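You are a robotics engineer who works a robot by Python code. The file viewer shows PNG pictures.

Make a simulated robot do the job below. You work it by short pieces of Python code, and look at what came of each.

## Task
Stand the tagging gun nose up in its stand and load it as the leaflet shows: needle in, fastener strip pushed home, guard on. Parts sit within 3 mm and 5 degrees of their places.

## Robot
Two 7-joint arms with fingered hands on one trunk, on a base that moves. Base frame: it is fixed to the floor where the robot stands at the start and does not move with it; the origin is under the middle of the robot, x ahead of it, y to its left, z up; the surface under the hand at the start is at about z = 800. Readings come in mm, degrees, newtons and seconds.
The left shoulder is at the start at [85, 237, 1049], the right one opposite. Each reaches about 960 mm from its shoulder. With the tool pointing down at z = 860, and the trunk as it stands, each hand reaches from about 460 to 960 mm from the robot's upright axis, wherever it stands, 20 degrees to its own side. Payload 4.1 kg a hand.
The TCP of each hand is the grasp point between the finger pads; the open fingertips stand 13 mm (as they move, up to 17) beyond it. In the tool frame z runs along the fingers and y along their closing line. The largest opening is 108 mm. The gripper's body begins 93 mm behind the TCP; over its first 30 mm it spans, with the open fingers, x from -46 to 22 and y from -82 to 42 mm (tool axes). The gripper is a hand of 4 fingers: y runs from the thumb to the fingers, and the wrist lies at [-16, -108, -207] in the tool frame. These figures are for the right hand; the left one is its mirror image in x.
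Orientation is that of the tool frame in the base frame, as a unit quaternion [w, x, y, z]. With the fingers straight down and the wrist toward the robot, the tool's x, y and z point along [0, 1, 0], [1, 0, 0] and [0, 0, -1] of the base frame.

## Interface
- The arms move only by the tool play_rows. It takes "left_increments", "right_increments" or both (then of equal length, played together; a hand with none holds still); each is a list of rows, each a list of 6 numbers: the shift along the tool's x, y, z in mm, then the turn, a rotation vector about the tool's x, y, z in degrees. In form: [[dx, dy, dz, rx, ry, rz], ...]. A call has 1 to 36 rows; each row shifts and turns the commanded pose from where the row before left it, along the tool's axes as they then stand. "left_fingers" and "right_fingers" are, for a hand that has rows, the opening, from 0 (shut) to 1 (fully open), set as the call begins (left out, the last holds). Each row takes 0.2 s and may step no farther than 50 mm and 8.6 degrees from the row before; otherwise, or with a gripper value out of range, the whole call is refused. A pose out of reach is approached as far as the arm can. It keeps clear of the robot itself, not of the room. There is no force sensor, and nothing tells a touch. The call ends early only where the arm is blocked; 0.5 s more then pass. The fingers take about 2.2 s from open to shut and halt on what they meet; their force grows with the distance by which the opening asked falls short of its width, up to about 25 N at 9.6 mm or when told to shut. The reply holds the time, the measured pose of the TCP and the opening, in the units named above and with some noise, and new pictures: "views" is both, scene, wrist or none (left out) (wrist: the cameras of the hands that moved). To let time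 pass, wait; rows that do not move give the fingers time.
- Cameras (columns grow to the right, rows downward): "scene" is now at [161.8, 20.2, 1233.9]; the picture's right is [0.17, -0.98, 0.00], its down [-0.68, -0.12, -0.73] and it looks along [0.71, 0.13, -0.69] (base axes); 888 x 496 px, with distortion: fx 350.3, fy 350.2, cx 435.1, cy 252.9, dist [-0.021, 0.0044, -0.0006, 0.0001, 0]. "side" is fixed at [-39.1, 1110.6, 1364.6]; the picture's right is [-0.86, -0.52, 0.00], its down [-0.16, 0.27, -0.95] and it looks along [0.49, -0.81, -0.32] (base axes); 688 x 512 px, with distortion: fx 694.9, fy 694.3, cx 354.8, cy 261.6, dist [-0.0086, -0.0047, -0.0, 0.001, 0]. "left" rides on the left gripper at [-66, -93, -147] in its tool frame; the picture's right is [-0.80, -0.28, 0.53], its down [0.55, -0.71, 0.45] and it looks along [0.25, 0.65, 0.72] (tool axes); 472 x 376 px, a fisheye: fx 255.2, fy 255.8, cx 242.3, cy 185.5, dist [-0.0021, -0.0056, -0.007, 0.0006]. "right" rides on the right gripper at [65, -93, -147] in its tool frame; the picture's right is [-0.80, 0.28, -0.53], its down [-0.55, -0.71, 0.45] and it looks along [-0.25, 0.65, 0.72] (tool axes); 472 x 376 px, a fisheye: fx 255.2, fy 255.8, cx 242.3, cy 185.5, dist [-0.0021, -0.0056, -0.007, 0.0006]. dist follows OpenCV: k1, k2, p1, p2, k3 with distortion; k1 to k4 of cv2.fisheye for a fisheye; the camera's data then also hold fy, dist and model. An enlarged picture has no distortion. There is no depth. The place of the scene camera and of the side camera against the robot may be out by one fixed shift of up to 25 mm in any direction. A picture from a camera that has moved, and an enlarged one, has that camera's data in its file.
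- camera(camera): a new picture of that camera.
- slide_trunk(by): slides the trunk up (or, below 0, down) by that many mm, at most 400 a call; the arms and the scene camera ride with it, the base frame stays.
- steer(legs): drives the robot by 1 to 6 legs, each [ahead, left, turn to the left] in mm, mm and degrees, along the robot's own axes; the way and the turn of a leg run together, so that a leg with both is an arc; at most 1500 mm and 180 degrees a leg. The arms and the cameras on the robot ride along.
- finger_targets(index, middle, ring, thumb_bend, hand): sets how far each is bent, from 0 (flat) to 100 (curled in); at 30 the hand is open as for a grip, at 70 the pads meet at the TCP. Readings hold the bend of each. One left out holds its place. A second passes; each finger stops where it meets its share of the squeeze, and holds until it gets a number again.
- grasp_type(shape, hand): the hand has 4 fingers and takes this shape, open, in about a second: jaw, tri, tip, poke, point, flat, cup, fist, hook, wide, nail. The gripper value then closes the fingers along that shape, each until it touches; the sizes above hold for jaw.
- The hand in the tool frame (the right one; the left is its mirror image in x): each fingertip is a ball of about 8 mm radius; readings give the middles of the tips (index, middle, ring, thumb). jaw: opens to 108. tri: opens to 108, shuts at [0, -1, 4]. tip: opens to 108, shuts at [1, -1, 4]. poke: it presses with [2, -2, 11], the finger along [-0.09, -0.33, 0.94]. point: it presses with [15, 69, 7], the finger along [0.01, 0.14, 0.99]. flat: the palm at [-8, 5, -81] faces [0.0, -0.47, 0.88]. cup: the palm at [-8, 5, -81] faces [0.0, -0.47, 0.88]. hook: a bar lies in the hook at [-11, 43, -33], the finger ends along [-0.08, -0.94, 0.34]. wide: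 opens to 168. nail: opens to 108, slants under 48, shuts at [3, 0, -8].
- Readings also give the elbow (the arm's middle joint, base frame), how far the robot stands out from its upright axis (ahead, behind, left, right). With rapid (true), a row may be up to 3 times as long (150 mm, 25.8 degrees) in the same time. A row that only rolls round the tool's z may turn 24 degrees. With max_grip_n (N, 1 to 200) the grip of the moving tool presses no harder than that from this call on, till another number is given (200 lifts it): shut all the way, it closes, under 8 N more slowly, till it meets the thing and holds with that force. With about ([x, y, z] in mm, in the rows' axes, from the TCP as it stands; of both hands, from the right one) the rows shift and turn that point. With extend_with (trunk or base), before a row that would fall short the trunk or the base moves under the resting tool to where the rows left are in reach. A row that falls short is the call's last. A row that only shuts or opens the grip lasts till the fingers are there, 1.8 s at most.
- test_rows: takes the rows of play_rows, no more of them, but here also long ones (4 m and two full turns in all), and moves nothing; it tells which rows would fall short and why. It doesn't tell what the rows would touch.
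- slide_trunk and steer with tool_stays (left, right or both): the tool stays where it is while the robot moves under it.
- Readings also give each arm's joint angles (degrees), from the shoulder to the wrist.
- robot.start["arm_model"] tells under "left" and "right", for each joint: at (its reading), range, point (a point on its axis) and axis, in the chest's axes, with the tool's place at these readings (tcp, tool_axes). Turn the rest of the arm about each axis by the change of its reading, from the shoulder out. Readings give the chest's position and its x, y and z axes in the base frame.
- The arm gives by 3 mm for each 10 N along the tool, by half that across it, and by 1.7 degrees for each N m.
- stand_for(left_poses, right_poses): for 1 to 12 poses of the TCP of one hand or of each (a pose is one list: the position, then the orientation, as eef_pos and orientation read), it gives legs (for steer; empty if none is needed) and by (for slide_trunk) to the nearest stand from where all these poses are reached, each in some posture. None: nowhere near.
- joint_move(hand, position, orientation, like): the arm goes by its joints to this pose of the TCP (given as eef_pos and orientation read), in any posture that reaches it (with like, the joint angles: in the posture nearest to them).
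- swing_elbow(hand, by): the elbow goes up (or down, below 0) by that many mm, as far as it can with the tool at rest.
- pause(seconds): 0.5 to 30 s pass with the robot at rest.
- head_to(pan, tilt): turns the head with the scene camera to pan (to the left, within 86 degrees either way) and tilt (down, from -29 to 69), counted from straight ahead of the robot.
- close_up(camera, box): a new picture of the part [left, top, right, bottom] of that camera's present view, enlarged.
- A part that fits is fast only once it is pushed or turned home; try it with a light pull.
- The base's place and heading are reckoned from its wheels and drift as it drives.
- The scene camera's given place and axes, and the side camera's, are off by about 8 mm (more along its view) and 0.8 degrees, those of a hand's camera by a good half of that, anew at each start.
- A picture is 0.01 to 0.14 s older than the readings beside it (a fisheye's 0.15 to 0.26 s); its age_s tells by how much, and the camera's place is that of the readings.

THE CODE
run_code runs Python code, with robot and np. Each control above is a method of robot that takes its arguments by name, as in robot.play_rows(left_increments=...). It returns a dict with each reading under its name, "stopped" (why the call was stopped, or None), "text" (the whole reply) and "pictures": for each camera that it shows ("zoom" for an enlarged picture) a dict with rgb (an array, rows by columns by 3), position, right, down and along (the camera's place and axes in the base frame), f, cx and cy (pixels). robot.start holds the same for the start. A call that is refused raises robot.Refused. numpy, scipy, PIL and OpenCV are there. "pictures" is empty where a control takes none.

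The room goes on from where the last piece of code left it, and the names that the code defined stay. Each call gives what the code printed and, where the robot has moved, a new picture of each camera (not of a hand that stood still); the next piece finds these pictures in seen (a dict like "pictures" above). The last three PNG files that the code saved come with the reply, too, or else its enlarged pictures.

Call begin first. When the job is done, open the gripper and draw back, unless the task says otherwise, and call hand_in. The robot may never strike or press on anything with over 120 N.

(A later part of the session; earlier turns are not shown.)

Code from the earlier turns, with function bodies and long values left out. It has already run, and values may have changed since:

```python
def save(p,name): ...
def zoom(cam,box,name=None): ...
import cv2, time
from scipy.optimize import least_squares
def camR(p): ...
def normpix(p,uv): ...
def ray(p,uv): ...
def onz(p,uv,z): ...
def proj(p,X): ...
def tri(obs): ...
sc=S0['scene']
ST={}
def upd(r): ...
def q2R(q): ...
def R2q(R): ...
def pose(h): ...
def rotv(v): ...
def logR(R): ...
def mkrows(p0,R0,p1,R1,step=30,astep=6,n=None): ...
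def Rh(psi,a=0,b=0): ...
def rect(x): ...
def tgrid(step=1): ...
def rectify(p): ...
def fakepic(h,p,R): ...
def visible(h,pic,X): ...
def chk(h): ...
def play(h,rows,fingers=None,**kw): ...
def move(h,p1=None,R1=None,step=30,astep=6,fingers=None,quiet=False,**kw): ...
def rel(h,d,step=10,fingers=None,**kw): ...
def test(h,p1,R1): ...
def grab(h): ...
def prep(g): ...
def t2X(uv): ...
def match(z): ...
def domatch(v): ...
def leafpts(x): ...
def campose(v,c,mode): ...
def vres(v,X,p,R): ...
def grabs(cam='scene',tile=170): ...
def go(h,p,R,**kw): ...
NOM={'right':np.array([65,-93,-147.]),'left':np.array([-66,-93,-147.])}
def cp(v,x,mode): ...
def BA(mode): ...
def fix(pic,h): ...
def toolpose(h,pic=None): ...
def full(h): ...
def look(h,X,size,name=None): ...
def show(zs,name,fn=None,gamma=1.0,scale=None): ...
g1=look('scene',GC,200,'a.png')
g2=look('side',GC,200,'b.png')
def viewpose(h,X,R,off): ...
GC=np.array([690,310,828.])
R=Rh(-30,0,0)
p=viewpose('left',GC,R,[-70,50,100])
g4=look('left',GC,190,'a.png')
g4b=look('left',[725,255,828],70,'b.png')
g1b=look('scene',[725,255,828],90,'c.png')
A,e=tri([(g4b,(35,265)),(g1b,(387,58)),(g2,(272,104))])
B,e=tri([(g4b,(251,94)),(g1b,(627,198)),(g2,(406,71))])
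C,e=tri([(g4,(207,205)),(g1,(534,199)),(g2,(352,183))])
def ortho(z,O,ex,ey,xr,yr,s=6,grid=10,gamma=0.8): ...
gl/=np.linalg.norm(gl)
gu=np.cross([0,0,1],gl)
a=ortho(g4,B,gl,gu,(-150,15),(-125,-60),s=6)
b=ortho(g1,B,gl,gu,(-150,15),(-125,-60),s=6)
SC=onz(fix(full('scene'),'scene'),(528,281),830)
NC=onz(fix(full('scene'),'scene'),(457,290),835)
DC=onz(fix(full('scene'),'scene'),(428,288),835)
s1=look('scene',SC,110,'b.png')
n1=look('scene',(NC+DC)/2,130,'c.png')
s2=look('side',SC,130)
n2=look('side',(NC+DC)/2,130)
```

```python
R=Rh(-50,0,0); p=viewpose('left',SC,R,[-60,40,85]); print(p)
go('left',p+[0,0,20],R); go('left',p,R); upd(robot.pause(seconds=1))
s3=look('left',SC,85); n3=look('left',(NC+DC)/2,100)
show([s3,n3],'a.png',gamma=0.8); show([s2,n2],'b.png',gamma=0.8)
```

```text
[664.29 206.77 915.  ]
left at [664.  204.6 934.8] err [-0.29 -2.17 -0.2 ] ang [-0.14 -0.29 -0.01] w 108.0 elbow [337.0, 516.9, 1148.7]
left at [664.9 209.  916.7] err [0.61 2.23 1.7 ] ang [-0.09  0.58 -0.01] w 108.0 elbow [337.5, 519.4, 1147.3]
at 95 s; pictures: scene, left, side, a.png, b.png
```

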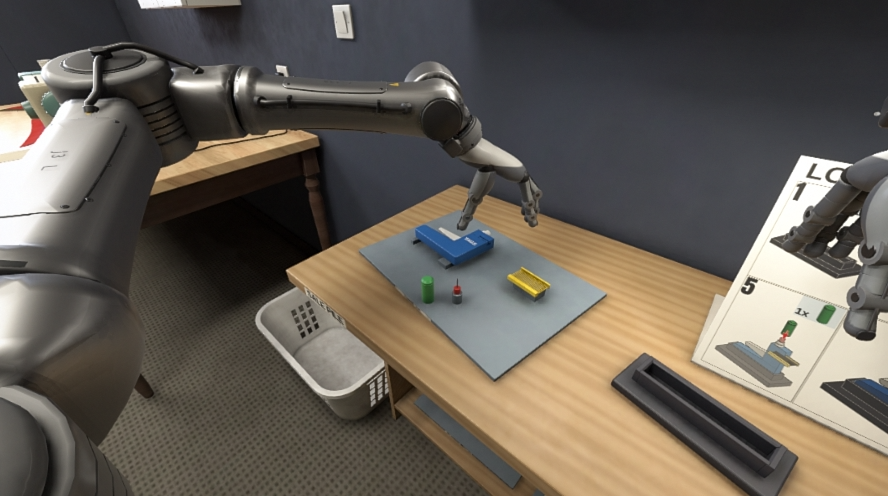

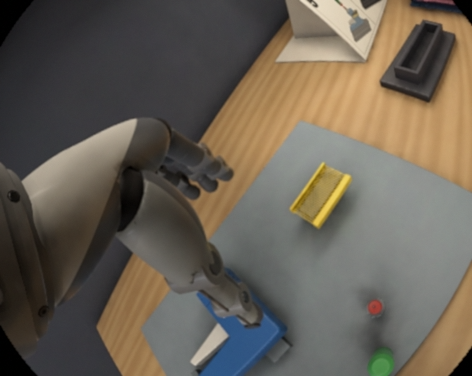

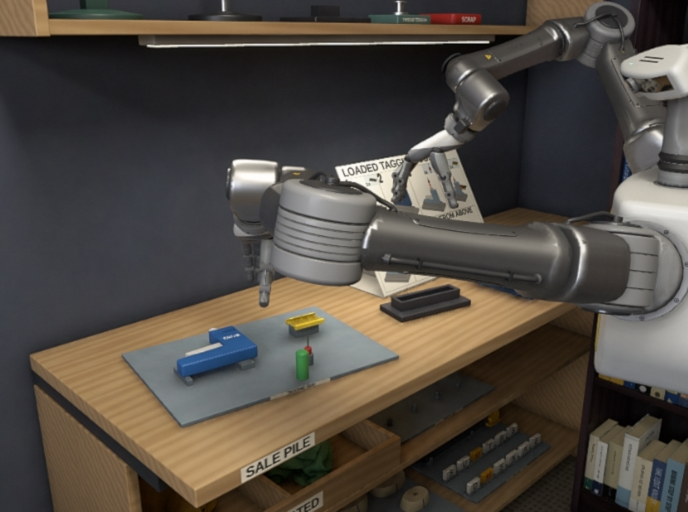

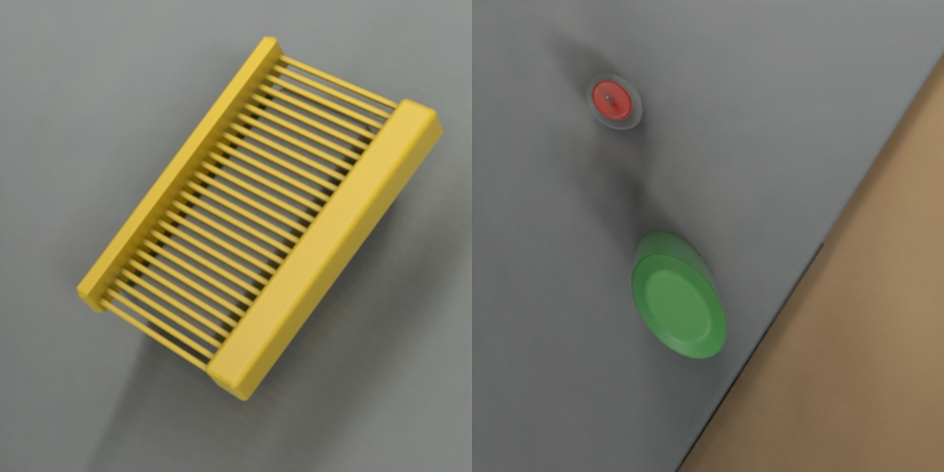

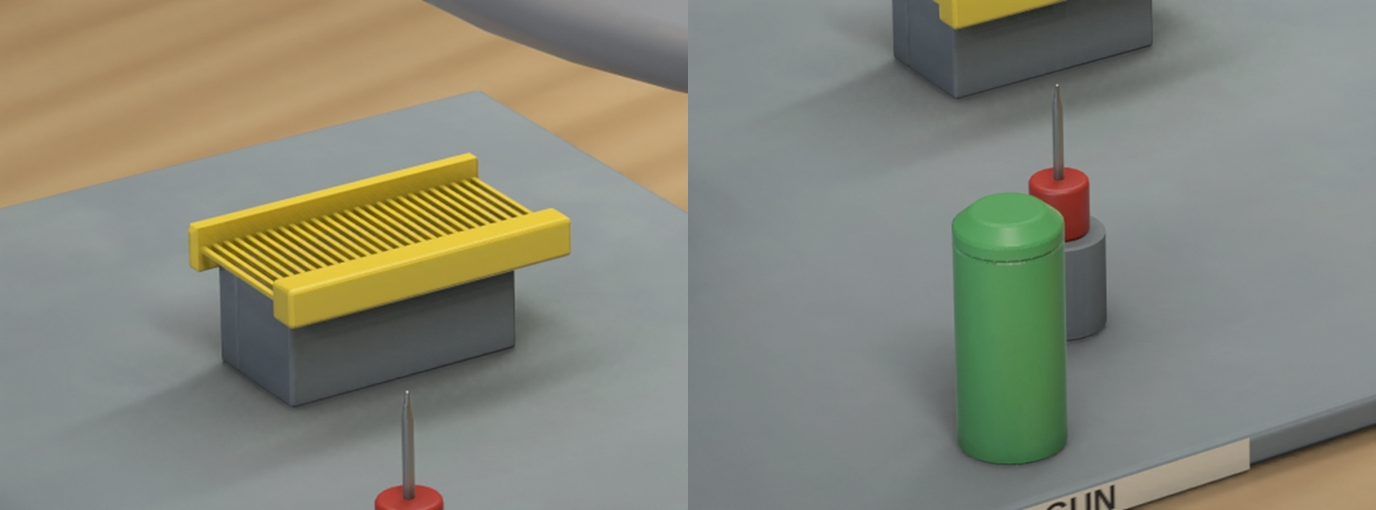

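```python
from scipy.ndimage import map_coordinates
def box(lo,hi,use=True): return ('b',np.array(lo,float),np.array(hi,float),use)
def cyl(cx,cy,r,z0,z1,use='stb'): return ('c',np.array([cx,cy,z0],float),np.array([r,r,z1],float),use)
def samples(prims,cam,NS=10):
    P=[];D=[];ID=[]
    t=(np.arange(NS)+0.5)/NS*0.9+0.05
    for k,(ty,a,b,use) in enumerate(prims):
        if not use: continue
        if ty=='b':
            for ax in range(3):
                o=[i for i in range(3) if i!=ax]
                for s0 in(0,1):
                    for s1 in(0,1):
                        p=np.zeros((NS,3));p[:,ax]=a[ax]+t*(b[ax]-a[ax]);p[:,o[0]]=(a,b)[s0][o[0]];p[:,o[1]]=(a,b)[s1][o[1]]
                        d=np.zeros((NS,3));d[:,ax]=1;P.append(p);D.append(d);ID+=[k]*NS
        else:
            r=b[0];v=cam[:2]-a[:2];dd=np.linalg.norm(v);th=np.arctan2(v[1],v[0]);al=np.arccos(min(1,r/dd))
            if 's' in use:
                for sg in(-1,1):
                    p=np.c_[np.full(NS,a[0]+r*np.cos(th+sg*al)),np.full(NS,a[1]+r*np.sin(th+sg*al)),a[2]+t*(b[2]-a[2])];P.append(p);D.append(np.tile([0,0,1.],(NS,1)));ID+=[k]*NS
            an=np.arange(3*NS)/(3*NS)*2*np.pi
            for ch,z in(('b',a[2]),('t',b[2])):
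                if ch in use: P.append(np.c_[a[0]+r*np.cos(an),a[1]+r*np.sin(an),np.full(len(an),z)]);D.append(np.c_[-np.sin(an),np.cos(an),0*an]);ID+=[k]*len(an)
    return np.vstack(P),np.vstack(D),np.array(ID)
def occluded(prims,P,cam,e=0.08):
    d=cam-P;d/=np.linalg.norm(d,axis=1)[:,None];d[np.abs(d)<1e-9]=1e-9;occ=np.zeros(len(P),bool)
    for ty,a,b,use in prims:
        if ty=='b':
            t0=(a+e-P)/d;t1=(b-e-P)/d;tn=np.minimum(t0,t1).max(1);tf=np.maximum(t0,t1).min(1)
        else:
            q=P[:,:2]-a[:2];A_=(d[:,:2]**2).sum(1);B_=(q*d[:,:2]).sum(1);C_=(q**2).sum(1)-(b[0]-e)**2;ds=B_**2-A_*C_;sq=np.sqrt(np.maximum(ds,0))
            z0=(a[2]+e-P[:,2])/d[:,2];z1=(b[2]-e-P[:,2])/d[:,2]
            tn=np.maximum((-B_-sq)/A_,np.minimum(z0,z1));tf=np.where(ds>0,np.minimum((-B_+sq)/A_,np.maximum(z0,z1)),-1)
        occ|=(tf>tn)&(tf>0)
    return occ
def draw(z,im,prims,R,t,col=(255,0,255),off=(0,0)):
    cam=R.T@(z['position']-t);P,D,ID=samples(prims,cam,14);P=P[~occluded(prims,P,cam)]
    for u in proj(z,P@R.T+t)+off:
        if 0<=u[0]<im.shape[1] and 0<=u[1]<im.shape[0]: cv2.circle(im,(int(round(u[0])),int(round(u[1]))),1,col,-1)
def efit(model,x0,zs,free=None,ranges=(2.0,1.0,0.6,0.4),sig=None,voff=0.0,thr=2.0,NS=10,verbose=True):
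    "model(x)->prims,R,t; ranges in mm; voff: sd (mm) of a free picture shift per view"
    x=np.array(x0,float);free=list(range(len(x))) if free is None else list(free);off=np.zeros((len(zs),2));xp=x.copy()
    sig=np.full(len(x),10.) if sig is None else np.array(sig,float)
    ims=[cv2.GaussianBlur((255*(z['rgb']/255.)**0.7).astype(np.float32),(0,0),1.0) for z in zs]
    for rg in ranges:
        prims,R,t=model(x);M=[]
        for k,z in enumerate(zs):
            cam=R.T@(z['position']-t);P,D,ID=samples(prims,cam,NS);ok=~occluded(prims,P,cam)
            W=P@R.T+t;u=proj(z,W);du=proj(z,W+0.1*D@R.T)-u;L=np.linalg.norm(du,axis=1);n=np.c_[-du[:,1],du[:,0]]/np.maximum(L,1e-9)[:,None]
            sc=z['f']/((W.mean(0)-z['position'])@z['along']);u=u+off[k]*sc;rp=max(2,rg*sc);s=np.arange(-np.ceil(rp)-1,np.ceil(rp)+1.1,0.5)
            Hh,Ww=ims[k].shape[:2];ok&=(u[:,0]>4)&(u[:,1]>4)&(u[:,0]<Ww-5)&(u[:,1]<Hh-5)&(L>0.02*sc)
            if 'mask' in z: ok[ok]&=z['mask'][u[ok,1].astype(int),u[ok,0].astype(int)]>0
            i=np.where(ok)[0]
            if len(i)==0: M.append((i,u[i],n[i],sc));continue
            pr=0
            for w in(-1.5,0,1.5):
                q=u[i,None]+s[None,:,None]*n[i,None]+w*np.c_[n[i,1],-n[i,0]][:,None]
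                pr=pr+np.stack([map_coordinates(ims[k][...,c],[q[...,1],q[...,0]],order=1,mode='nearest') for c in range(3)],-1)/3
            g=np.linalg.norm(pr[:,2:]-pr[:,:-2],axis=2);ss=s[1:-1];gw=g*np.exp(-0.5*(ss/(rp*1.0))**2)
            pk=(g[:,1:-1]>=g[:,2:])&(g[:,1:-1]>=g[:,:-2]);j=(gw[:,1:-1]*pk).argmax(1)+1;a=np.arange(len(i))
            good=pk[a,j-1]&(g[a,j]>thr);den=g[a,j-1]-2*g[a,j]+g[a,j+1];sub=ss[j]+0.25*(g[a,j-1]-g[a,j+1])/np.where(np.abs(den)>1e-6,den,-1)
            M.append((i[good],(u[i]+sub[:,None]*n[i])[good],n[i][good],sc))
        def f(y):
            xx=x.copy();xx[free]=y[:len(free)];o=y[len(free):].reshape(-1,2) if voff else off;prims,R,t=model(xx);out=[]
            for k,z in enumerate(zs):
                i,q,n,sc=M[k]
                if len(i)==0: continue
                P=samples(prims,R.T@(z['position']-t),NS)[0][i];out.append((((proj(z,P@R.T+t)-q)/sc+o[k])*n).sum(1))
            out.append((xx-xp)[free]/sig[free]*0.15)
            if voff: out+= [o.ravel()/voff*0.05]*10
            return np.concatenate(out)
        s=least_squares(f,np.r_[x[free],off.ravel()] if voff else x[free],loss='cauchy',f_scale=max(0.12,rg/4),max_nfev=15)
        x[free]=s.x[:len(free)]
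        if voff: off=s.x[len(free):].reshape(-1,2)
    nn=sum(len(m[0]) for m in M)
    if verbose: print('fit',x,'n',[len(m[0]) for m in M],'med',round(float(np.median(np.abs(s.fun[:nn]))),3),('off',off.round(2).tolist()) if voff else '')
    efit.off=[off[k]*M[k][3] for k in range(len(zs))]
    return x
def overlay(model,x,zs,name,gamma=0.8,useoff=False):
    prims,R,t=model(x);idx={id(z):k for k,z in enumerate(zs)}
    show(zs,name,lambda z,im:draw(z,im,prims,R,t,off=efit.off[idx[id(z)]] if useoff else (0,0)),gamma)
# strip: x along length (0 = leading/left end), y away from the robot (0 = middle of thin rail), z up (0 = middle)
p1=tri([(s1,(352,67)),(s3,(80,290)),(s2,(193,226))]);p2=tri([(s1,(747,309)),(s3,(269,39)),(s2,(473,155))]);p3=tri([(s1,(165,184)),(s3,(241,390)),(s2,(291,290))]);print(p1,p2,p3)
def strip_prims(d):
    L,tw,th,W,kw,kh=d
    return [box([0,-tw/2,-th/2],[L,tw/2,th/2]),box([0,-W,-kh/2],[L,-W+kw,kh/2]),box([0.5,-W+kw,-0.6],[L-0.5,-tw/2,0.6],False)]
def m_strip(x): return strip_prims(x[6:12]),rotv([0,0,x[5]])@rotv([x[3],x[4],0]),x[:3]
d=p2[0]-p1[0]
xs=efit(m_strip,[*(p1[0]-[0,0,4.5]),0,0,np.degrees(np.arctan2(d[1],d[0])),np.linalg.norm(d),3,9,36,7,7],[s1,s2,s3],voff=0.5,ranges=(2,1,1,0.6,0.4))
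overlay(m_strip,xs,[s1,s3],'a.png',useoff=False)
print('needle tip',tri([(n1,(617,131)),(n2,(1058-688,85)),(n3,(607-472,98))]),'collar top',tri([(n1,(615,238)),(n2,(1059-688,178)),(n3,(612-472,101))]))
print('guard top',tri([(n1,(274,136)),(n2,(1007-688,208)),(n3,(680-472,307))]))
```

```text
(array([665.41, 156.27, 838.07]), [0.55, 0.59, 0.16]) (array([639.6 ,  99.63, 838.13]), [0.19, 0.32, 0.18]) (array([631.6 , 170.89, 837.61]), [0.29, 0.63, 0.86])
fit [ 665.32  156.08  833.38    0.36   -0.07 -114.51   62.14    3.02    8.92   35.49    6.26    7.32] n [164, 163, 159] med 0.078 ('off', [[-0.35, -0.05], [-0.37, -0.18], [0.07, -0.32]])
needle tip (array([561.6 , 235.49, 859.25]), [0.07, 0.09, 0.09]) collar top (array([561.54, 235.5 , 839.3 ]), [0.26, 0.31, 0.29])
guard top (array([541.63, 280.67, 856.36]), [0.27, 0.6, 0.48])
at 95 s; pictures: a.png
```

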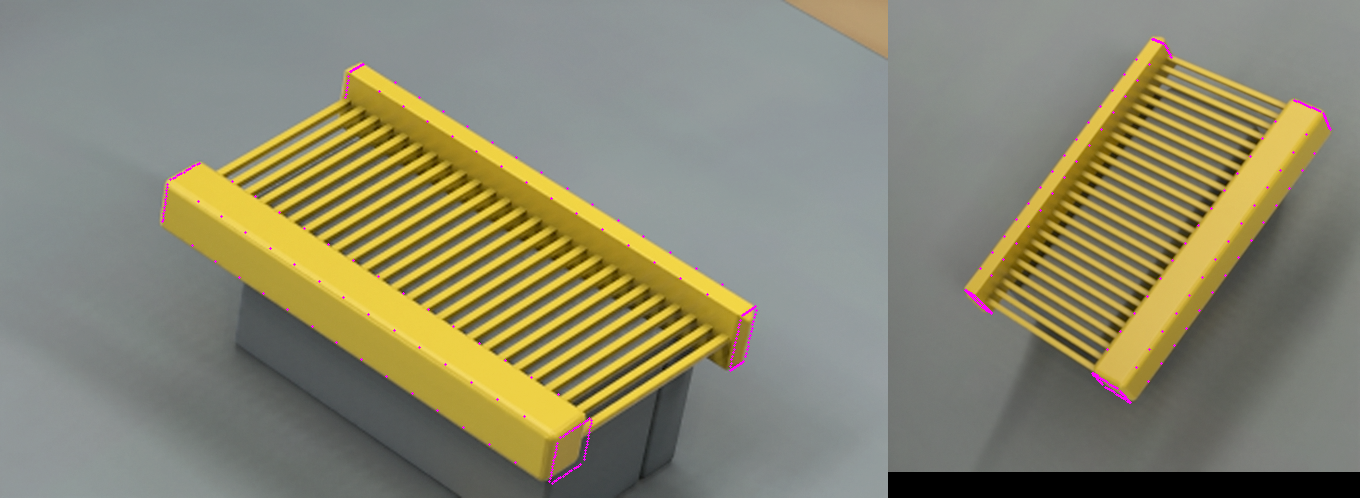

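```python
def m_needle0(x): return [cyl(0,0,x[3],-x[4],0),cyl(0,0,x[5],0,16,'s'),cyl(0,0,x[6],-x[4]-x[7],-x[4])],np.eye(3),x[:3]
xn=efit(m_needle0,[561.55,235.5,839.3,6,11,1.1,9,20],[n1,n2,n3],voff=0.5)
def m_guard0(x): return [cyl(0,0,x[3],-x[4],-x[5]),cyl(0,0,x[6],-x[5],0,'t')],np.eye(3),x[:3]
xg=efit(m_guard0,[541.6,280.7,856.4,10,48,3,6.5],[n1,n2,n3],voff=0.5)
def both(z,im):
    for m,x in((m_needle0,xn),(m_guard0,xg)): draw(z,im,*m(x))
show([n1,n2],'a.png',both,0.8)
R=Rh(-60,-5,0); KC=np.array([505,-100,820.]); p=viewpose('left',KC,R,[-90,70,110]); print(p)
upd(robot.head_to(pan=-15,tilt=45))
go('left',[620,120,960],Rh(-55)); go('left',p,R); upd(robot.pause(seconds=1))
k1=look('scene',KC,220);k2=look('side',KC,220);k3=look('left',KC,200);k4=look('right',KC,200)
show([k1,k3],'b.png',gamma=0.6);show([k2,k4],'c.png',gamma=0.6)
```

```text
fit [561.65 235.36 838.98   5.86  11.     1.04   8.97  19.63] n [145, 113, 81] med 0.057 ('off', [[0.0, 0.28], [-0.42, 0.07], [-0.13, -0.21]])
fit [541.96 280.86 856.39  10.39  47.95   2.52   7.16] n [95, 90, 84] med 0.105 ('off', [[0.17, 0.5], [-0.15, 0.05], [0.07, -0.4]])
[543.28  13.69 923.48]
left at [621.6 121.8 960.2] err [1.6 1.8 0.2] ang [-0.08 -0.51  0.28] w 108.0 elbow [359.2, 491.9, 1170.3]
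left at [542.7  10.8 922.1] err [-0.58 -2.89 -1.38] ang [0.03 0.4  0.14] w 108.0 elbow [392.8, 458.0, 1140.7]
at 101 s; pictures: scene, left, side, a.png, b.png, c.png
```

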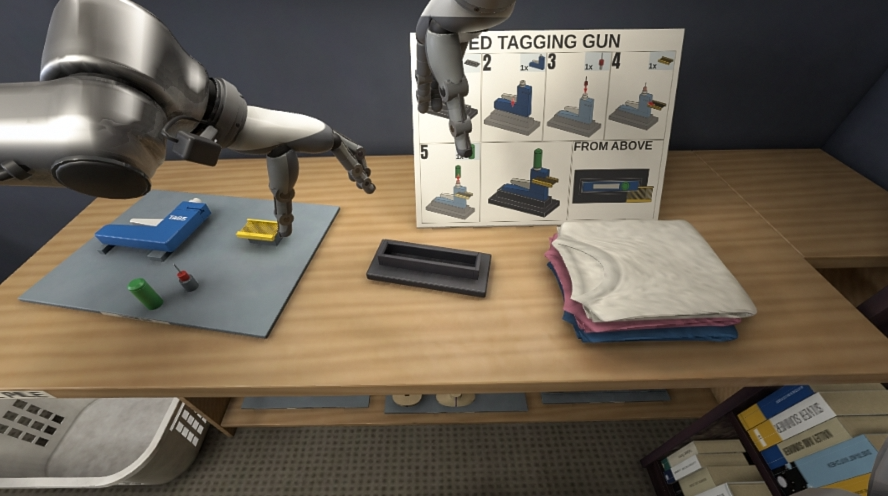

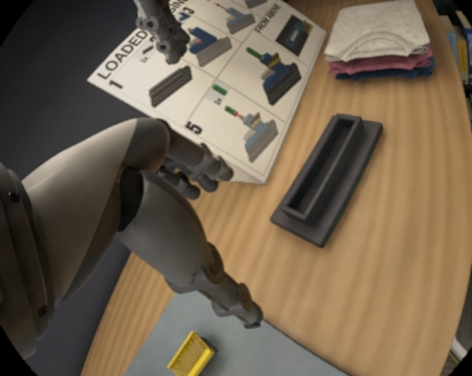

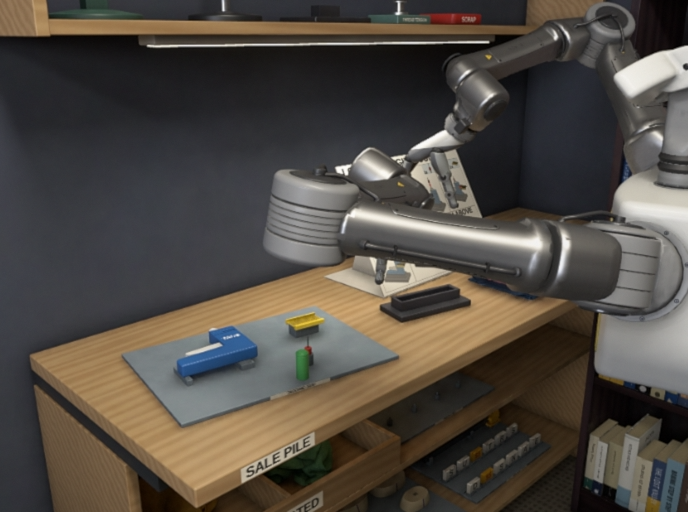

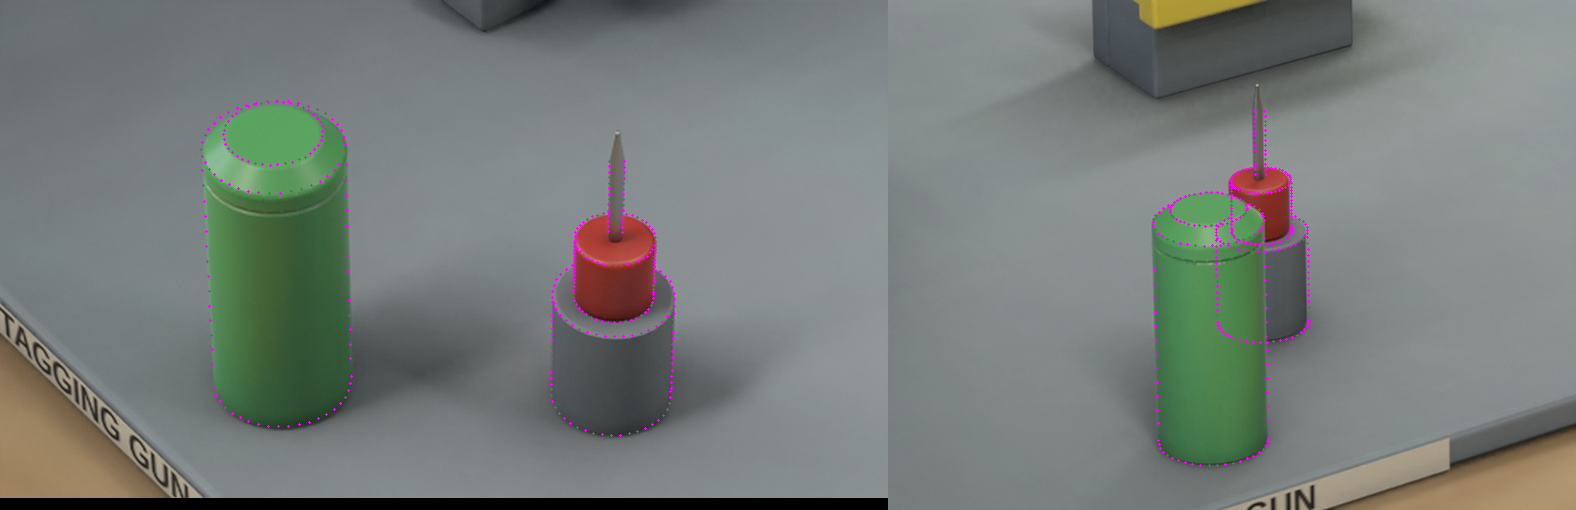

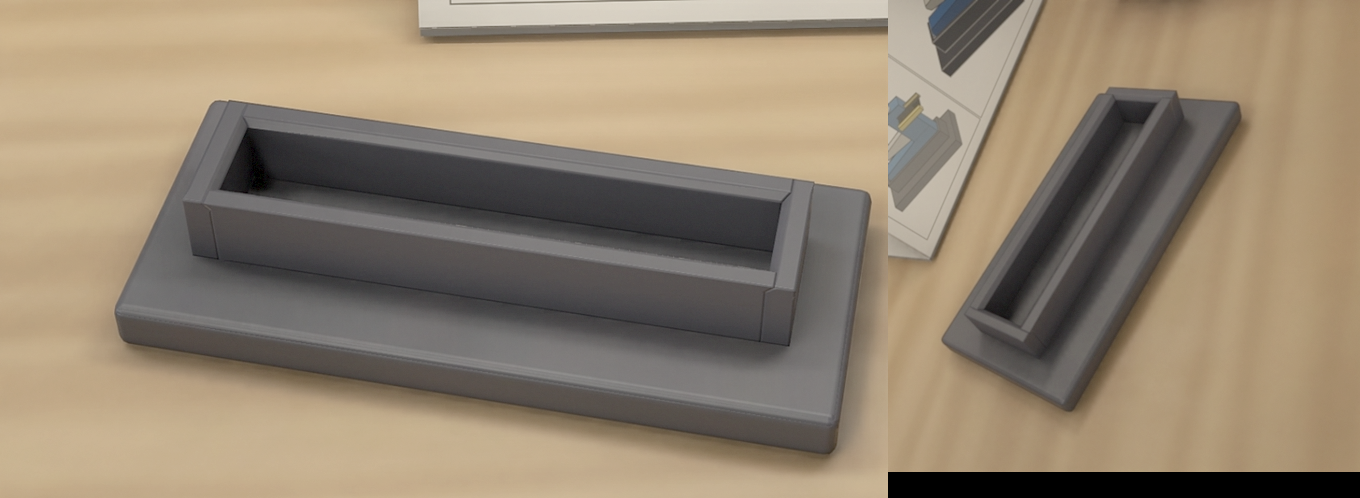

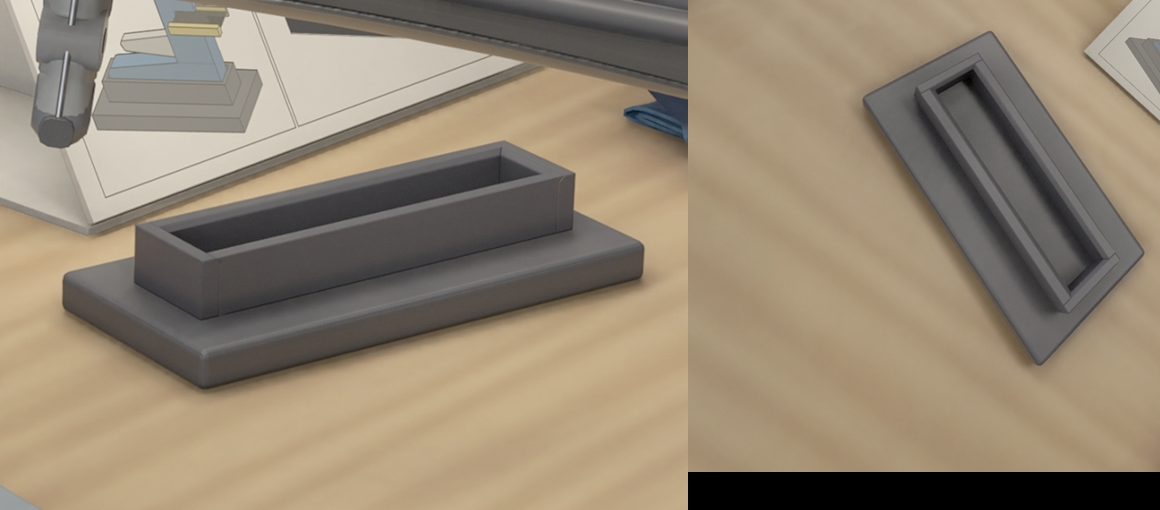

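```python
c1=tri([(k1,(184,202)),(k2,(202,261)),(k3,(1028-888,336)),(k4,(915-688,87))]);c2=tri([(k1,(795,289)),(k2,(575,173)),(k3,(1177-888,91)),(k4,(1063-688,311))]);c3=tri([(k1,(229,101)),(k2,(135,225)),(k3,(966-888,309))]);print(c1,c2,c3)
def stand_prims(d):
    L,Wd,Hh,BL,BW,BH,pl,pw=d
    return [box([-L/2,-Wd/2,-Hh],[L/2,Wd/2,0]),box([-BL/2,-BW/2,-Hh-BH],[BL/2,BW/2,-Hh])]
def m_stand(x): return stand_prims(x[6:14]),rotv([0,0,x[5]])@rotv([x[3],x[4],0]),x[:3]
d=c2[0]-c1[0];ce=(c2[0]+c3[0])/2
xk=efit(m_stand,[*ce,0,0,np.degrees(np.arctan2(d[1],d[0])),np.linalg.norm(d),np.linalg.norm(c3[0]-c1[0]),20,180,80,12,135,23],[k1,k2,k3,k4],free=[0,1,2,5,6,7,8,9,10,11],voff=0.5,ranges=(4,3,2,1,0.6),thr=1.5)
overlay(m_stand,xk,[k1,k3],'a.png',gamma=0.6)
Rk=m_stand(xk)[1]
save(np.vstack([ortho(k4,xk[:3],Rk[:,0],Rk[:,1],(-80,80),(-22,22),s=8,grid=5,gamma=0.5),ortho(k1,xk[:3],Rk[:,0],Rk[:,1],(-80,80),(-22,22),s=8,grid=5,gamma=0.5)]),'b.png')
```

```text
(array([524.49, -39.89, 834.85]), [0.33, 1.42, 2.46, 1.21]) (array([ 455.9 , -171.37,  835.13]), [1.78, 0.42, 0.54, 2.23]) (array([557.94, -57.54, 834.28]), [1.2, 1.06, 2.02])
fit [ 506.91 -115.18  834.77    0.      0.   -117.31  150.8    36.79   20.82  178.78   78.16   12.2   135.     23.  ] n [170, 163, 158, 140] med 0.153 ('off', [[-0.14, 0.17], [-0.5, 0.54], [-0.44, 0.26], [-0.76, -0.97]])
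at 101 s; pictures: a.png, b.png
```

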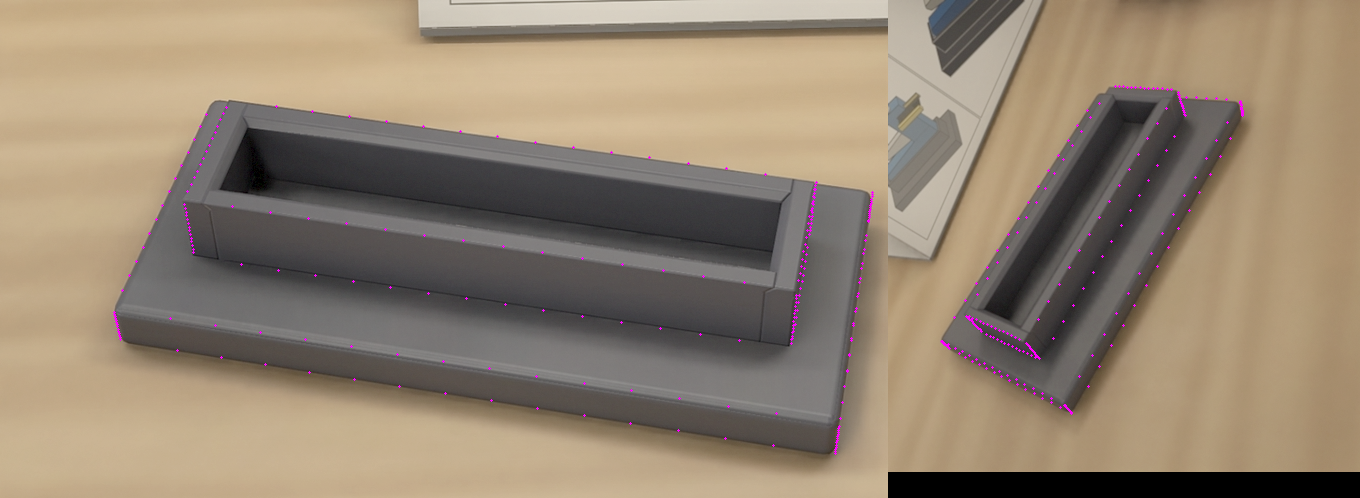

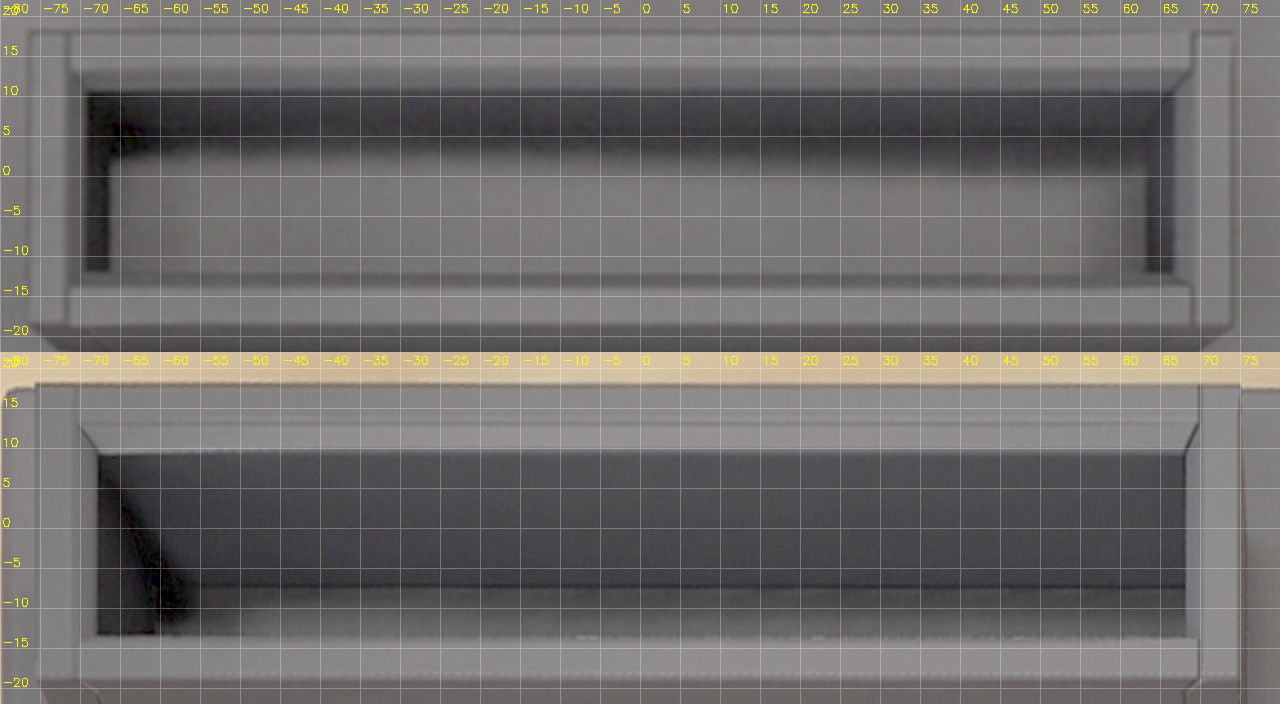

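```python
scn=fix(full('scene'),'scene')
e0=onz(scn,(10,388),802);e1=onz(scn,(800,383),802);ed=(e1-e0)/np.linalg.norm(e1-e0);TN=np.array([-ed[1],ed[0],0]);print('edge',e0,e1,'normal',np.degrees(np.arctan2(TN[1],TN[0])),'dist',TN@e0)
print('wall',onz(scn,(300,155),802)@TN,'basket bottom',onz(fix(sc,'scene'),(265,385),0),onz(fix(sc,'scene'),(215,350),0),'rim',[onz(fix(sc,'scene'),u,300) for u in[(145,320),(255,380),(300,345)]])
print('lower shelf',tri([(fix(sc,'scene'),(331,377)),(scn,(228,435))]))
AM=robot.start['arm_model']
def fk(h,q,chest=None):
    m=AM[h];R=np.eye(3);t=np.zeros(3);pts=[];axs=[]
    for i in range(7):
        a=np.array(m['axis'][i]);a=a/np.linalg.norm(a);p=np.array(m['point'][i]);pts.append(R@p+t);axs.append(R@a)
        Ri=rotv(a*(q[i]-m['at'][i]));t=t+R@(p-Ri@p);R=R@Ri
    P=R@np.array(m['tcp'])+t;Rt=R@np.array(m['tool_axes']).T
    c,Rc=chest if chest is not None else (np.array(ST['chest position']),np.array(ST['chest axes']).T)
    return Rc@P+c,Rc@Rt,np.array(pts)@Rc.T+c,np.array(axs)@Rc.T
for h in NOM:
    P,R,pts,axs=fk(h,ST[h+'_joint angles']);print(h,P-pose(h)[0],logR(R@pose(h)[1].T),pts[3],ST[h+'_elbow'])
go('left',[600,150,980],Rh(-50))
for sh in('tri','tip','nail','jaw'):
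    upd(robot.grasp_type(shape=sh,hand='left'));print(sh)
    for o in(1,0.6,0.43,0.3,0.11):
        play('left',[[0]*6]*6,fingers=o);print(' ',o,ST['left_grip_width'],ST['left_fingertips'],ST['left_bend'])
    if sh in('tip','nail'):
        play('left',[[0]*6]*3);hp=pose('left')[0]+[0,0,40]
        show([look('scene',hp,260),look('left',hp-[0,0,40],120)],sh+'.png')
```

```text
edge [456.66 424.16 802.  ] [ 210.62 -487.84  802.  ] normal -15.097847713890257 dist 330.4175652167271
wall 873.7177175325495 basket bottom [622.6  745.06   0.  ] [ 720.96 1017.43    0.  ] rim [array([ 639.56, 1063.73,  300.  ]), array([515.32, 599.01, 300.  ]), array([640.33, 524.59, 300.  ])]
lower shelf (array([550.64, 386.44, 317.59]), [1.61, 1.61])
right [-4.26 -3.57  3.28] [ 0.15 -0.3  -0.16] [ 274.34 -437.49 1340.95] [274.4, -435.1, 1341.2]
left [-4.59 -1.07  4.08] [ 0.07 -0.24  0.07] [ 393.27  455.89 1140.73] [392.8, 458.0, 1140.7]
left at [599.5 154.6 981.3] err [-0.5  4.6  1.3] ang [-0.36 -0.01 -0.12] w 108.0 elbow [325.3, 515.0, 1176.9]
tri
  1 105.1 [[-10.1, 61.0, 3.9], [9.5, 62.2, 4.0], [26.5, -7.9, -60.1], [7.4, -61.1, 2.5]] [30.0, 30.0, 95.0, 31.0]
  0.6 64.2 [[-8.2, 40.0, 4.0], [9.7, 39.9, 4.7], [26.5, -7.9, -60.1], [3.9, -40.1, 2.5]] [46.0, 46.0, 95.0, 46.0]
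  0.43 47.3 [[-8.8, 31.1, 4.6], [9.5, 31.5, 3.8], [27.0, -8.0, -59.5], [3.5, -31.4, 3.5]] [53.0, 53.0, 95.0, 52.0]
  0.3 31.4 [[-9.6, 23.6, 5.0], [9.5, 24.0, 3.8], [27.6, -7.5, -60.3], [2.3, -25.0, 2.8]] [58.0, 58.0, 95.0, 58.0]
  0.11 10.1 [[-8.7, 14.3, 5.0], [8.6, 14.4, 3.9], [26.5, -7.6, -60.3], [-0.1, -14.2, 4.0]] [65.0, 66.0, 95.0, 67.0]
tip
  1 101.1 [[-0.6, 61.1, 3.0], [9.3, -4.5, -51.2], [26.5, -7.6, -60.3], [6.3, -60.8, 2.1]] [30.0, 93.0, 95.0, 32.0]
  0.6 67.2 [[-0.5, 39.7, 4.9], [9.3, -4.5, -51.2], [27.6, -8.6, -60.3], [4.0, -39.8, 3.6]] [46.0, 93.0, 95.0, 44.0]
  0.43 46.3 [[-0.4, 30.7, 4.6], [9.3, -4.5, -51.2], [27.6, -8.6, -60.3], [2.9, -31.6, 3.1]] [52.0, 93.0, 95.0, 53.0]
  0.3 33.1 [[0.1, 23.6, 3.9], [9.3, -4.5, -51.2], [27.1, -8.2, -59.3], [2.8, -24.6, 2.9]] [58.0, 93.0, 95.0, 57.0]
  0.11 10.6 [[-0.6, 12.9, 4.3], [9.2, -4.4, -49.7], [27.1, -8.2, -59.3], [-0.9, -14.8, 3.2]] [65.0, 93.0, 95.0, 66.0]
nail
  1 107.7 [[-0.3, 60.9, 3.2], [9.2, -4.4, -49.7], [27.1, -8.2, -59.3], [6.9, -60.5, 2.3]] [30.0, 93.0, 95.0, 30.0]
  0.6 65.5 [[-0.1, 37.8, 1.3], [8.9, -3.6, -52.0], [26.5, -8.7, -61.1], [3.0, -37.1, 0.2]] [49.0, 94.0, 96.0, 44.0]
  0.43 47.5 [[0.2, 31.5, -7.8], [9.2, -4.2, -51.2], [26.7, -6.2, -59.9], [1.9, -30.8, -9.3]] [59.0, 93.0, 95.0, 31.0]
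  0.3 33.5 [[-1.4, 24.4, -8.3], [8.5, -4.4, -49.9], [27.3, -7.8, -59.2], [0.2, -25.0, -9.0]] [66.0, 93.0, 95.0, 30.0]
  0.11 12.5 [[-1.5, 14.1, -8.2], [9.3, -4.3, -50.9], [27.4, -8.2, -60.1], [-1.6, -13.2, -8.7]] [72.0, 93.0, 95.0, 30.0]
jaw
  1 105.8 [[-9.0, 59.3, 5.8], [9.8, 62.7, 4.5], [27.0, 62.4, 1.4], [6.1, -60.6, 2.4]] [31.0, 30.0, 30.0, 30.0]
  0.6 63.9 [[-7.0, 40.0, 3.6], [10.4, 40.0, 3.3], [26.8, 41.3, 1.8], [4.0, -40.9, 3.5]] [46.0, 46.0, 46.0, 46.0]
  0.43 47.5 [[-9.0, 30.6, 4.7], [9.8, 31.1, 3.7], [27.4, 31.7, 1.3], [3.3, -31.3, 3.3]] [53.0, 53.0, 52.0, 52.0]
  0.3 33.7 [[-9.0, 23.1, 3.8], [9.9, 24.2, 3.4], [27.4, 25.5, 1.1], [2.1, -24.0, 3.1]] [58.0, 58.0, 58.0, 57.0]
  0.11 12.5 [[-9.4, 14.6, 4.0], [10.0, 14.0, 3.6], [28.1, 14.4, 1.3], [0.7, -15.1, 2.9]] [66.0, 65.0, 65.0, 66.0]
at 148 s; pictures: scene, left, side, tip.png, nail.png
```

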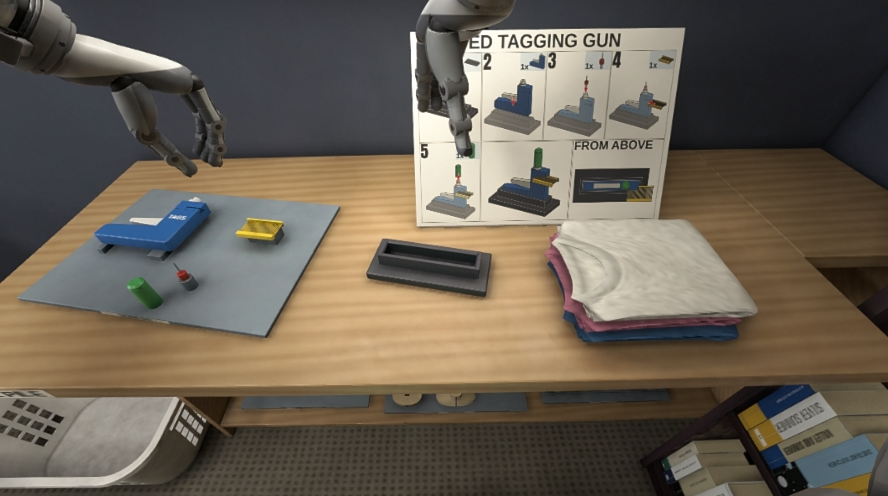

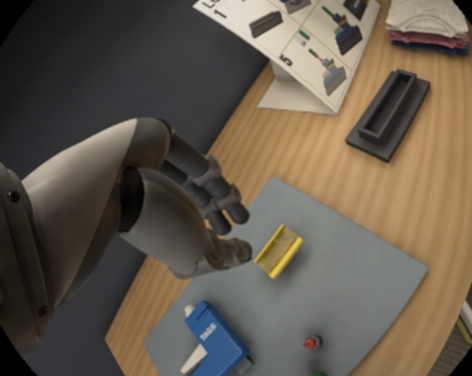

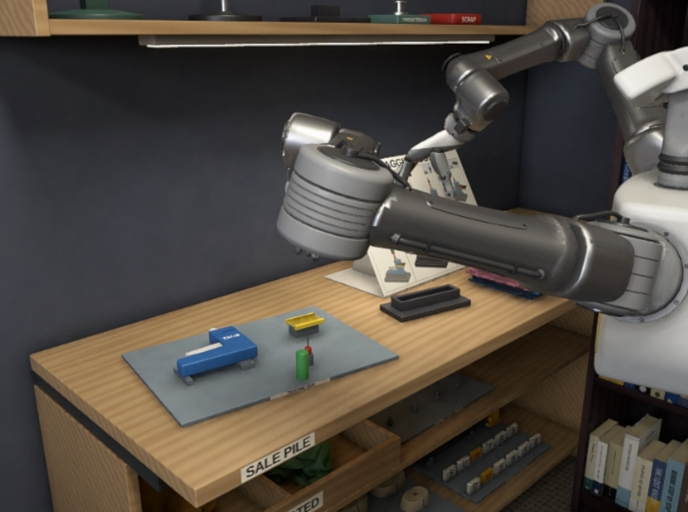

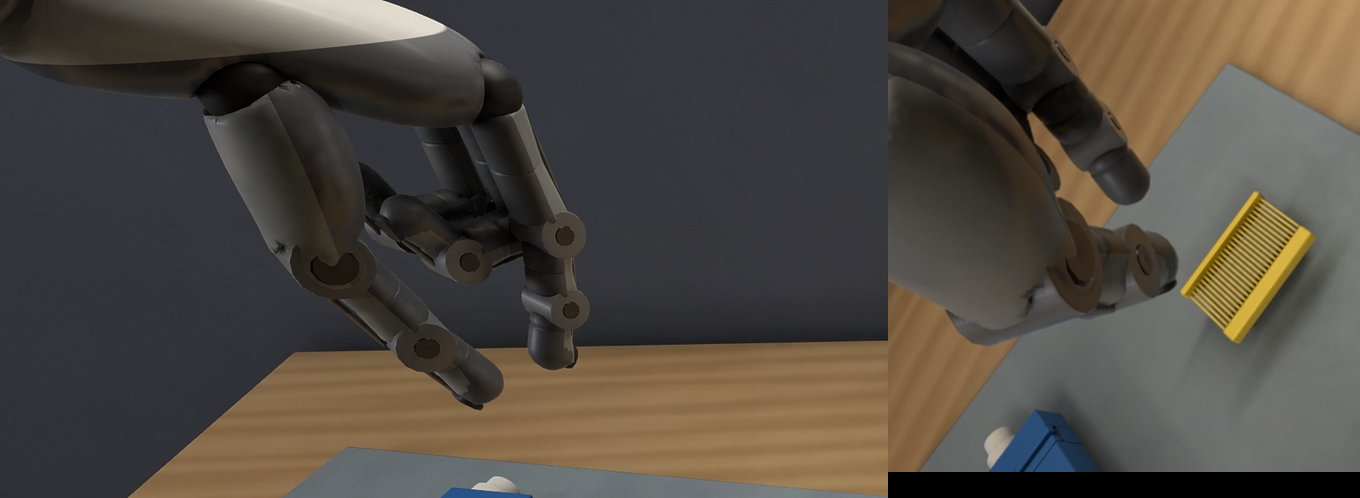

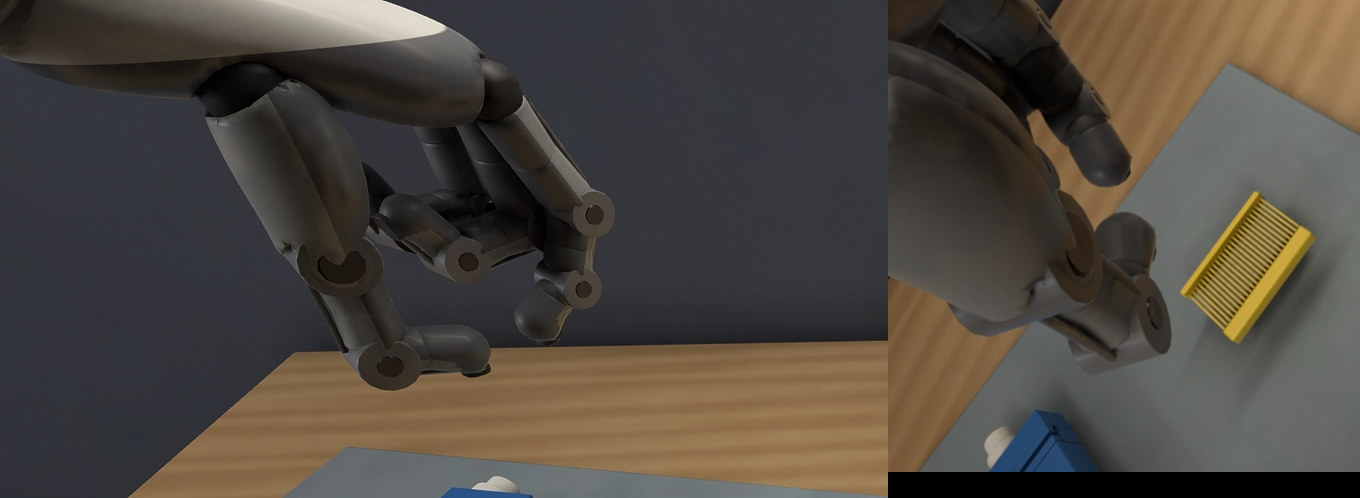

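```python
def chest_at(x,y,th,dz=0):
    Rz=rotv([0,0,th]); return np.array([x,y,1042+dz])+Rz@[4,1,0],Rz
def ik(h,p,R,q0,chest=None,w=0.02):
    rg=np.array(AM[h]['range']);q0=np.clip(q0,rg[:,0]+1,rg[:,1]-1)
    def f(q,w):
        P,Rt,_,_=fk(h,q,chest);return np.r_[P-p,3*logR(Rt@R.T),w*(q-q0)]
    s=least_squares(f,q0,bounds=(rg[:,0],rg[:,1]),args=(w,),max_nfev=40)
    return s.x,np.linalg.norm(s.fun[:6])
def armballs(h,q,chest=None):
    P,R,pts,axs=fk(h,q,chest); out=[]
    fe=pts[5]-axs[5]*((pts[5]-pts[4])@axs[5]); sgn=np.sign((fe-pts[5])@axs[5])
    for a,b,r in[(pts[2],pts[3],62),(pts[3],pts[3],85),(pts[4],fe+sgn*15*axs[5],48),(pts[5],fe+sgn*15*axs[5],56)]:
        for t in np.linspace(0,1,5): out.append([*(a+(b-a)*t),r])
    out.append([*(P+R@NOM[h]),30]); return np.array(out)
def clear(h,q,chest=None):
    b=armballs(h,q,chest);X=b[:,:3];r=b[:,3];n=X@TN
    table=np.hypot(np.maximum(330-n,0),np.maximum(X[:,2]-802,0))-r
    shelf=np.hypot(np.maximum(620-n,0),np.maximum(1335-X[:,2],0))-r
    wall=874-n-r; s=X@np.array([-TN[1],TN[0],0]); book=s+555-r
    return dict(table=round(table.min()),shelf=round(shelf.min()),wall=round(wall.min()),book=round(book.min()))
print('book s',np.array([[244,-639,0],[30,-603,0]])@np.array([-TN[1],TN[0],0]),'light n',np.array([573,-547,0])@TN, np.array([415,-1025,0])@TN)
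def margin(h,q): rg=np.array(AM[h]['range']);return np.minimum(q-rg[:,0],rg[:,1]-q)
RG0=np.c_[gl,gu,[0,0,1]]
Rk=m_stand(xk)[1];kl=Rk[:,0];RG1=np.c_[kl,[0,0,1],np.cross(kl,[0,0,1])]
B1=xk[:3]+kl*67.3+RG1[:,2]*11+[0,0,-21+101.7]
def grasp_in_gun(al):
    c,s=np.cos(np.radians(al)),np.sin(np.radians(al))
    return np.array([-23,-31,-8.]),np.c_[[0,c,-s],[1,0,0],[0,-s,-c]]
rng=np.random.default_rng(0)
def sols(h,p,R,chest,n=14):
    rg=np.array(AM[h]['range']);out=[]
    for i in range(n):
        q0=rg[:,0]+(rg[:,1]-rg[:,0])*(0.15+0.7*rng.random(7));q0[0]=rng.uniform(20,130);q0[2]=rng.uniform(-100,20)
        q,e=ik(h,p,R,q0,chest,0.003)
        if e<1: out.append(q)
    return sorted(out,key=lambda q:-margin(h,q).min())
t0=time.time()
for base in[(52,193,-28),(40,150,-28)]:
    ch=chest_at(*base);print('BASE',base)
    for al in(20,):
        gp,gR=grasp_in_gun(al)
        for nm,RG,BB in(('pick',RG0,B),('place',RG1,B1)):
            for q in sols('left',BB+RG@gp,RG@gR,ch)[:5]: print(al,nm,q.round(),margin('left',q).min().round(),fk('left',q,ch)[2][3].round(),clear('left',q,ch))
print(time.time()-t0,ST['left_joint angles'])
```

```text
book s [-553.39 -574.37] light n 695.6975521362268 667.6551496113867
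BASE (52, 193, -28)
20 pick [ 72.  76. -89.  72. -36.  83.  99.] 32.0 [ 580.  538. 1085.] {'table': 114, 'shelf': 235, 'wall': 93, 'book': 986}
20 pick [ 64.  74. -74.  71. -43.  87. 103.] 28.0 [ 579.  542. 1055.] {'table': 112, 'shelf': 258, 'wall': 88, 'book': 988}
20 pick [ 56.  73. -47.  89. 128. -90. -51.] 25.0 [ 573.  551. 1036.] {'table': 149, 'shelf': 206, 'wall': 99, 'book': 990}
20 pick [ 55.  71. -56.  69. -53.  93. 108.] 22.0 [ 577.  542. 1016.] {'table': 111, 'shelf': 258, 'wall': 82, 'book': 989}
20 pick [ 53.  70. -54.  69. -54.  94. 109.] 21.0 [ 577.  541. 1010.] {'table': 111, 'shelf': 258, 'wall': 81, 'book': 989}
20 place [ 35.   9. -57. 128. -10. -76. -35.] 16.0 [445. 263. 741.] {'table': -85, 'shelf': 400, 'wall': 428, 'book': 597}
20 place [ 54.  24. -73. 129.  -9. -76.  -6.] 15.0 [557. 280. 849.] {'table': -38, 'shelf': 400, 'wall': 324, 'book': 623}
20 place [ 58.  26. -77. 129.  -9. -76.  -1.] 15.0 [572. 279. 876.] {'table': -11, 'shelf': 394, 'wall': 309, 'book': 623}
20 place [ 60.  27. -79. 129.  -9. -75.   2.] 15.0 [578. 278. 889.] {'table': 2, 'shelf': 381, 'wall': 303, 'book': 623}
20 place [ 61.  27. -80. 129.  -9. -75.   3.] 15.0 [581. 277. 895.] {'table': 8, 'shelf': 374, 'wall': 300, 'book': 623}
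BASE (40, 150, -28)
20 pick [  86.   78. -115.   71.  -24.   82.   87.] 32.0 [ 563.  493. 1131.] {'table': 119, 'shelf': 205, 'wall': 99, 'book': 937}
20 pick [ 71.  78. -91.  69. -35.  87.  94.] 28.0 [ 560.  509. 1088.] {'table': 116, 'shelf': 240, 'wall': 99, 'book': 944}
20 pick [ 68.  78. -85.  68. -38.  88.  95.] 27.0 [ 560.  511. 1079.] {'table': 115, 'shelf': 248, 'wall': 98, 'book': 945}
20 pick [ 61.  77. -72.  67. -44.  91.  99.] 24.0 [ 558.  515. 1054.] {'table': 114, 'shelf': 258, 'wall': 93, 'book': 947}
20 pick [ 60.  76. -71.  67. -45.  92.  99.] 23.0 [ 558.  515. 1051.] {'table': 114, 'shelf': 258, 'wall': 93, 'book': 947}
20 place [ 29.   9. -52. 135.  -8. -77. -43.] 9.0 [407. 248. 717.] {'table': -83, 'shelf': 400, 'wall': 461, 'book': 591}
20 place [  88.   38. -108.  135.  -13.  -74.   37.] 9.0 [ 607.  240. 1075.] {'table': 41, 'shelf': 192, 'wall': 265, 'book': 623}
20 place [ 42.  23. -64. 135.  -9. -76. -21.] 9.0 [505. 276. 788.] {'table': -85, 'shelf': 400, 'wall': 373, 'book': 609}
20 place [ 43.  24. -65. 135.  -9. -75. -18.] 9.0 [514. 278. 798.] {'table': -85, 'shelf': 400, 'wall': 365, 'book': 612}
20 place [  81.   39. -101.  135.  -12.  -74.   29.] 9.0 [ 609.  254. 1034.] {'table': 38, 'shelf': 232, 'wall': 267, 'book': 623}
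10.035348653793335 [94.6, 74.4, -76.2, 122.0, 95.5, -52.3, 21.7]
at 148 s; pictures: none, as the robot has not moved
```

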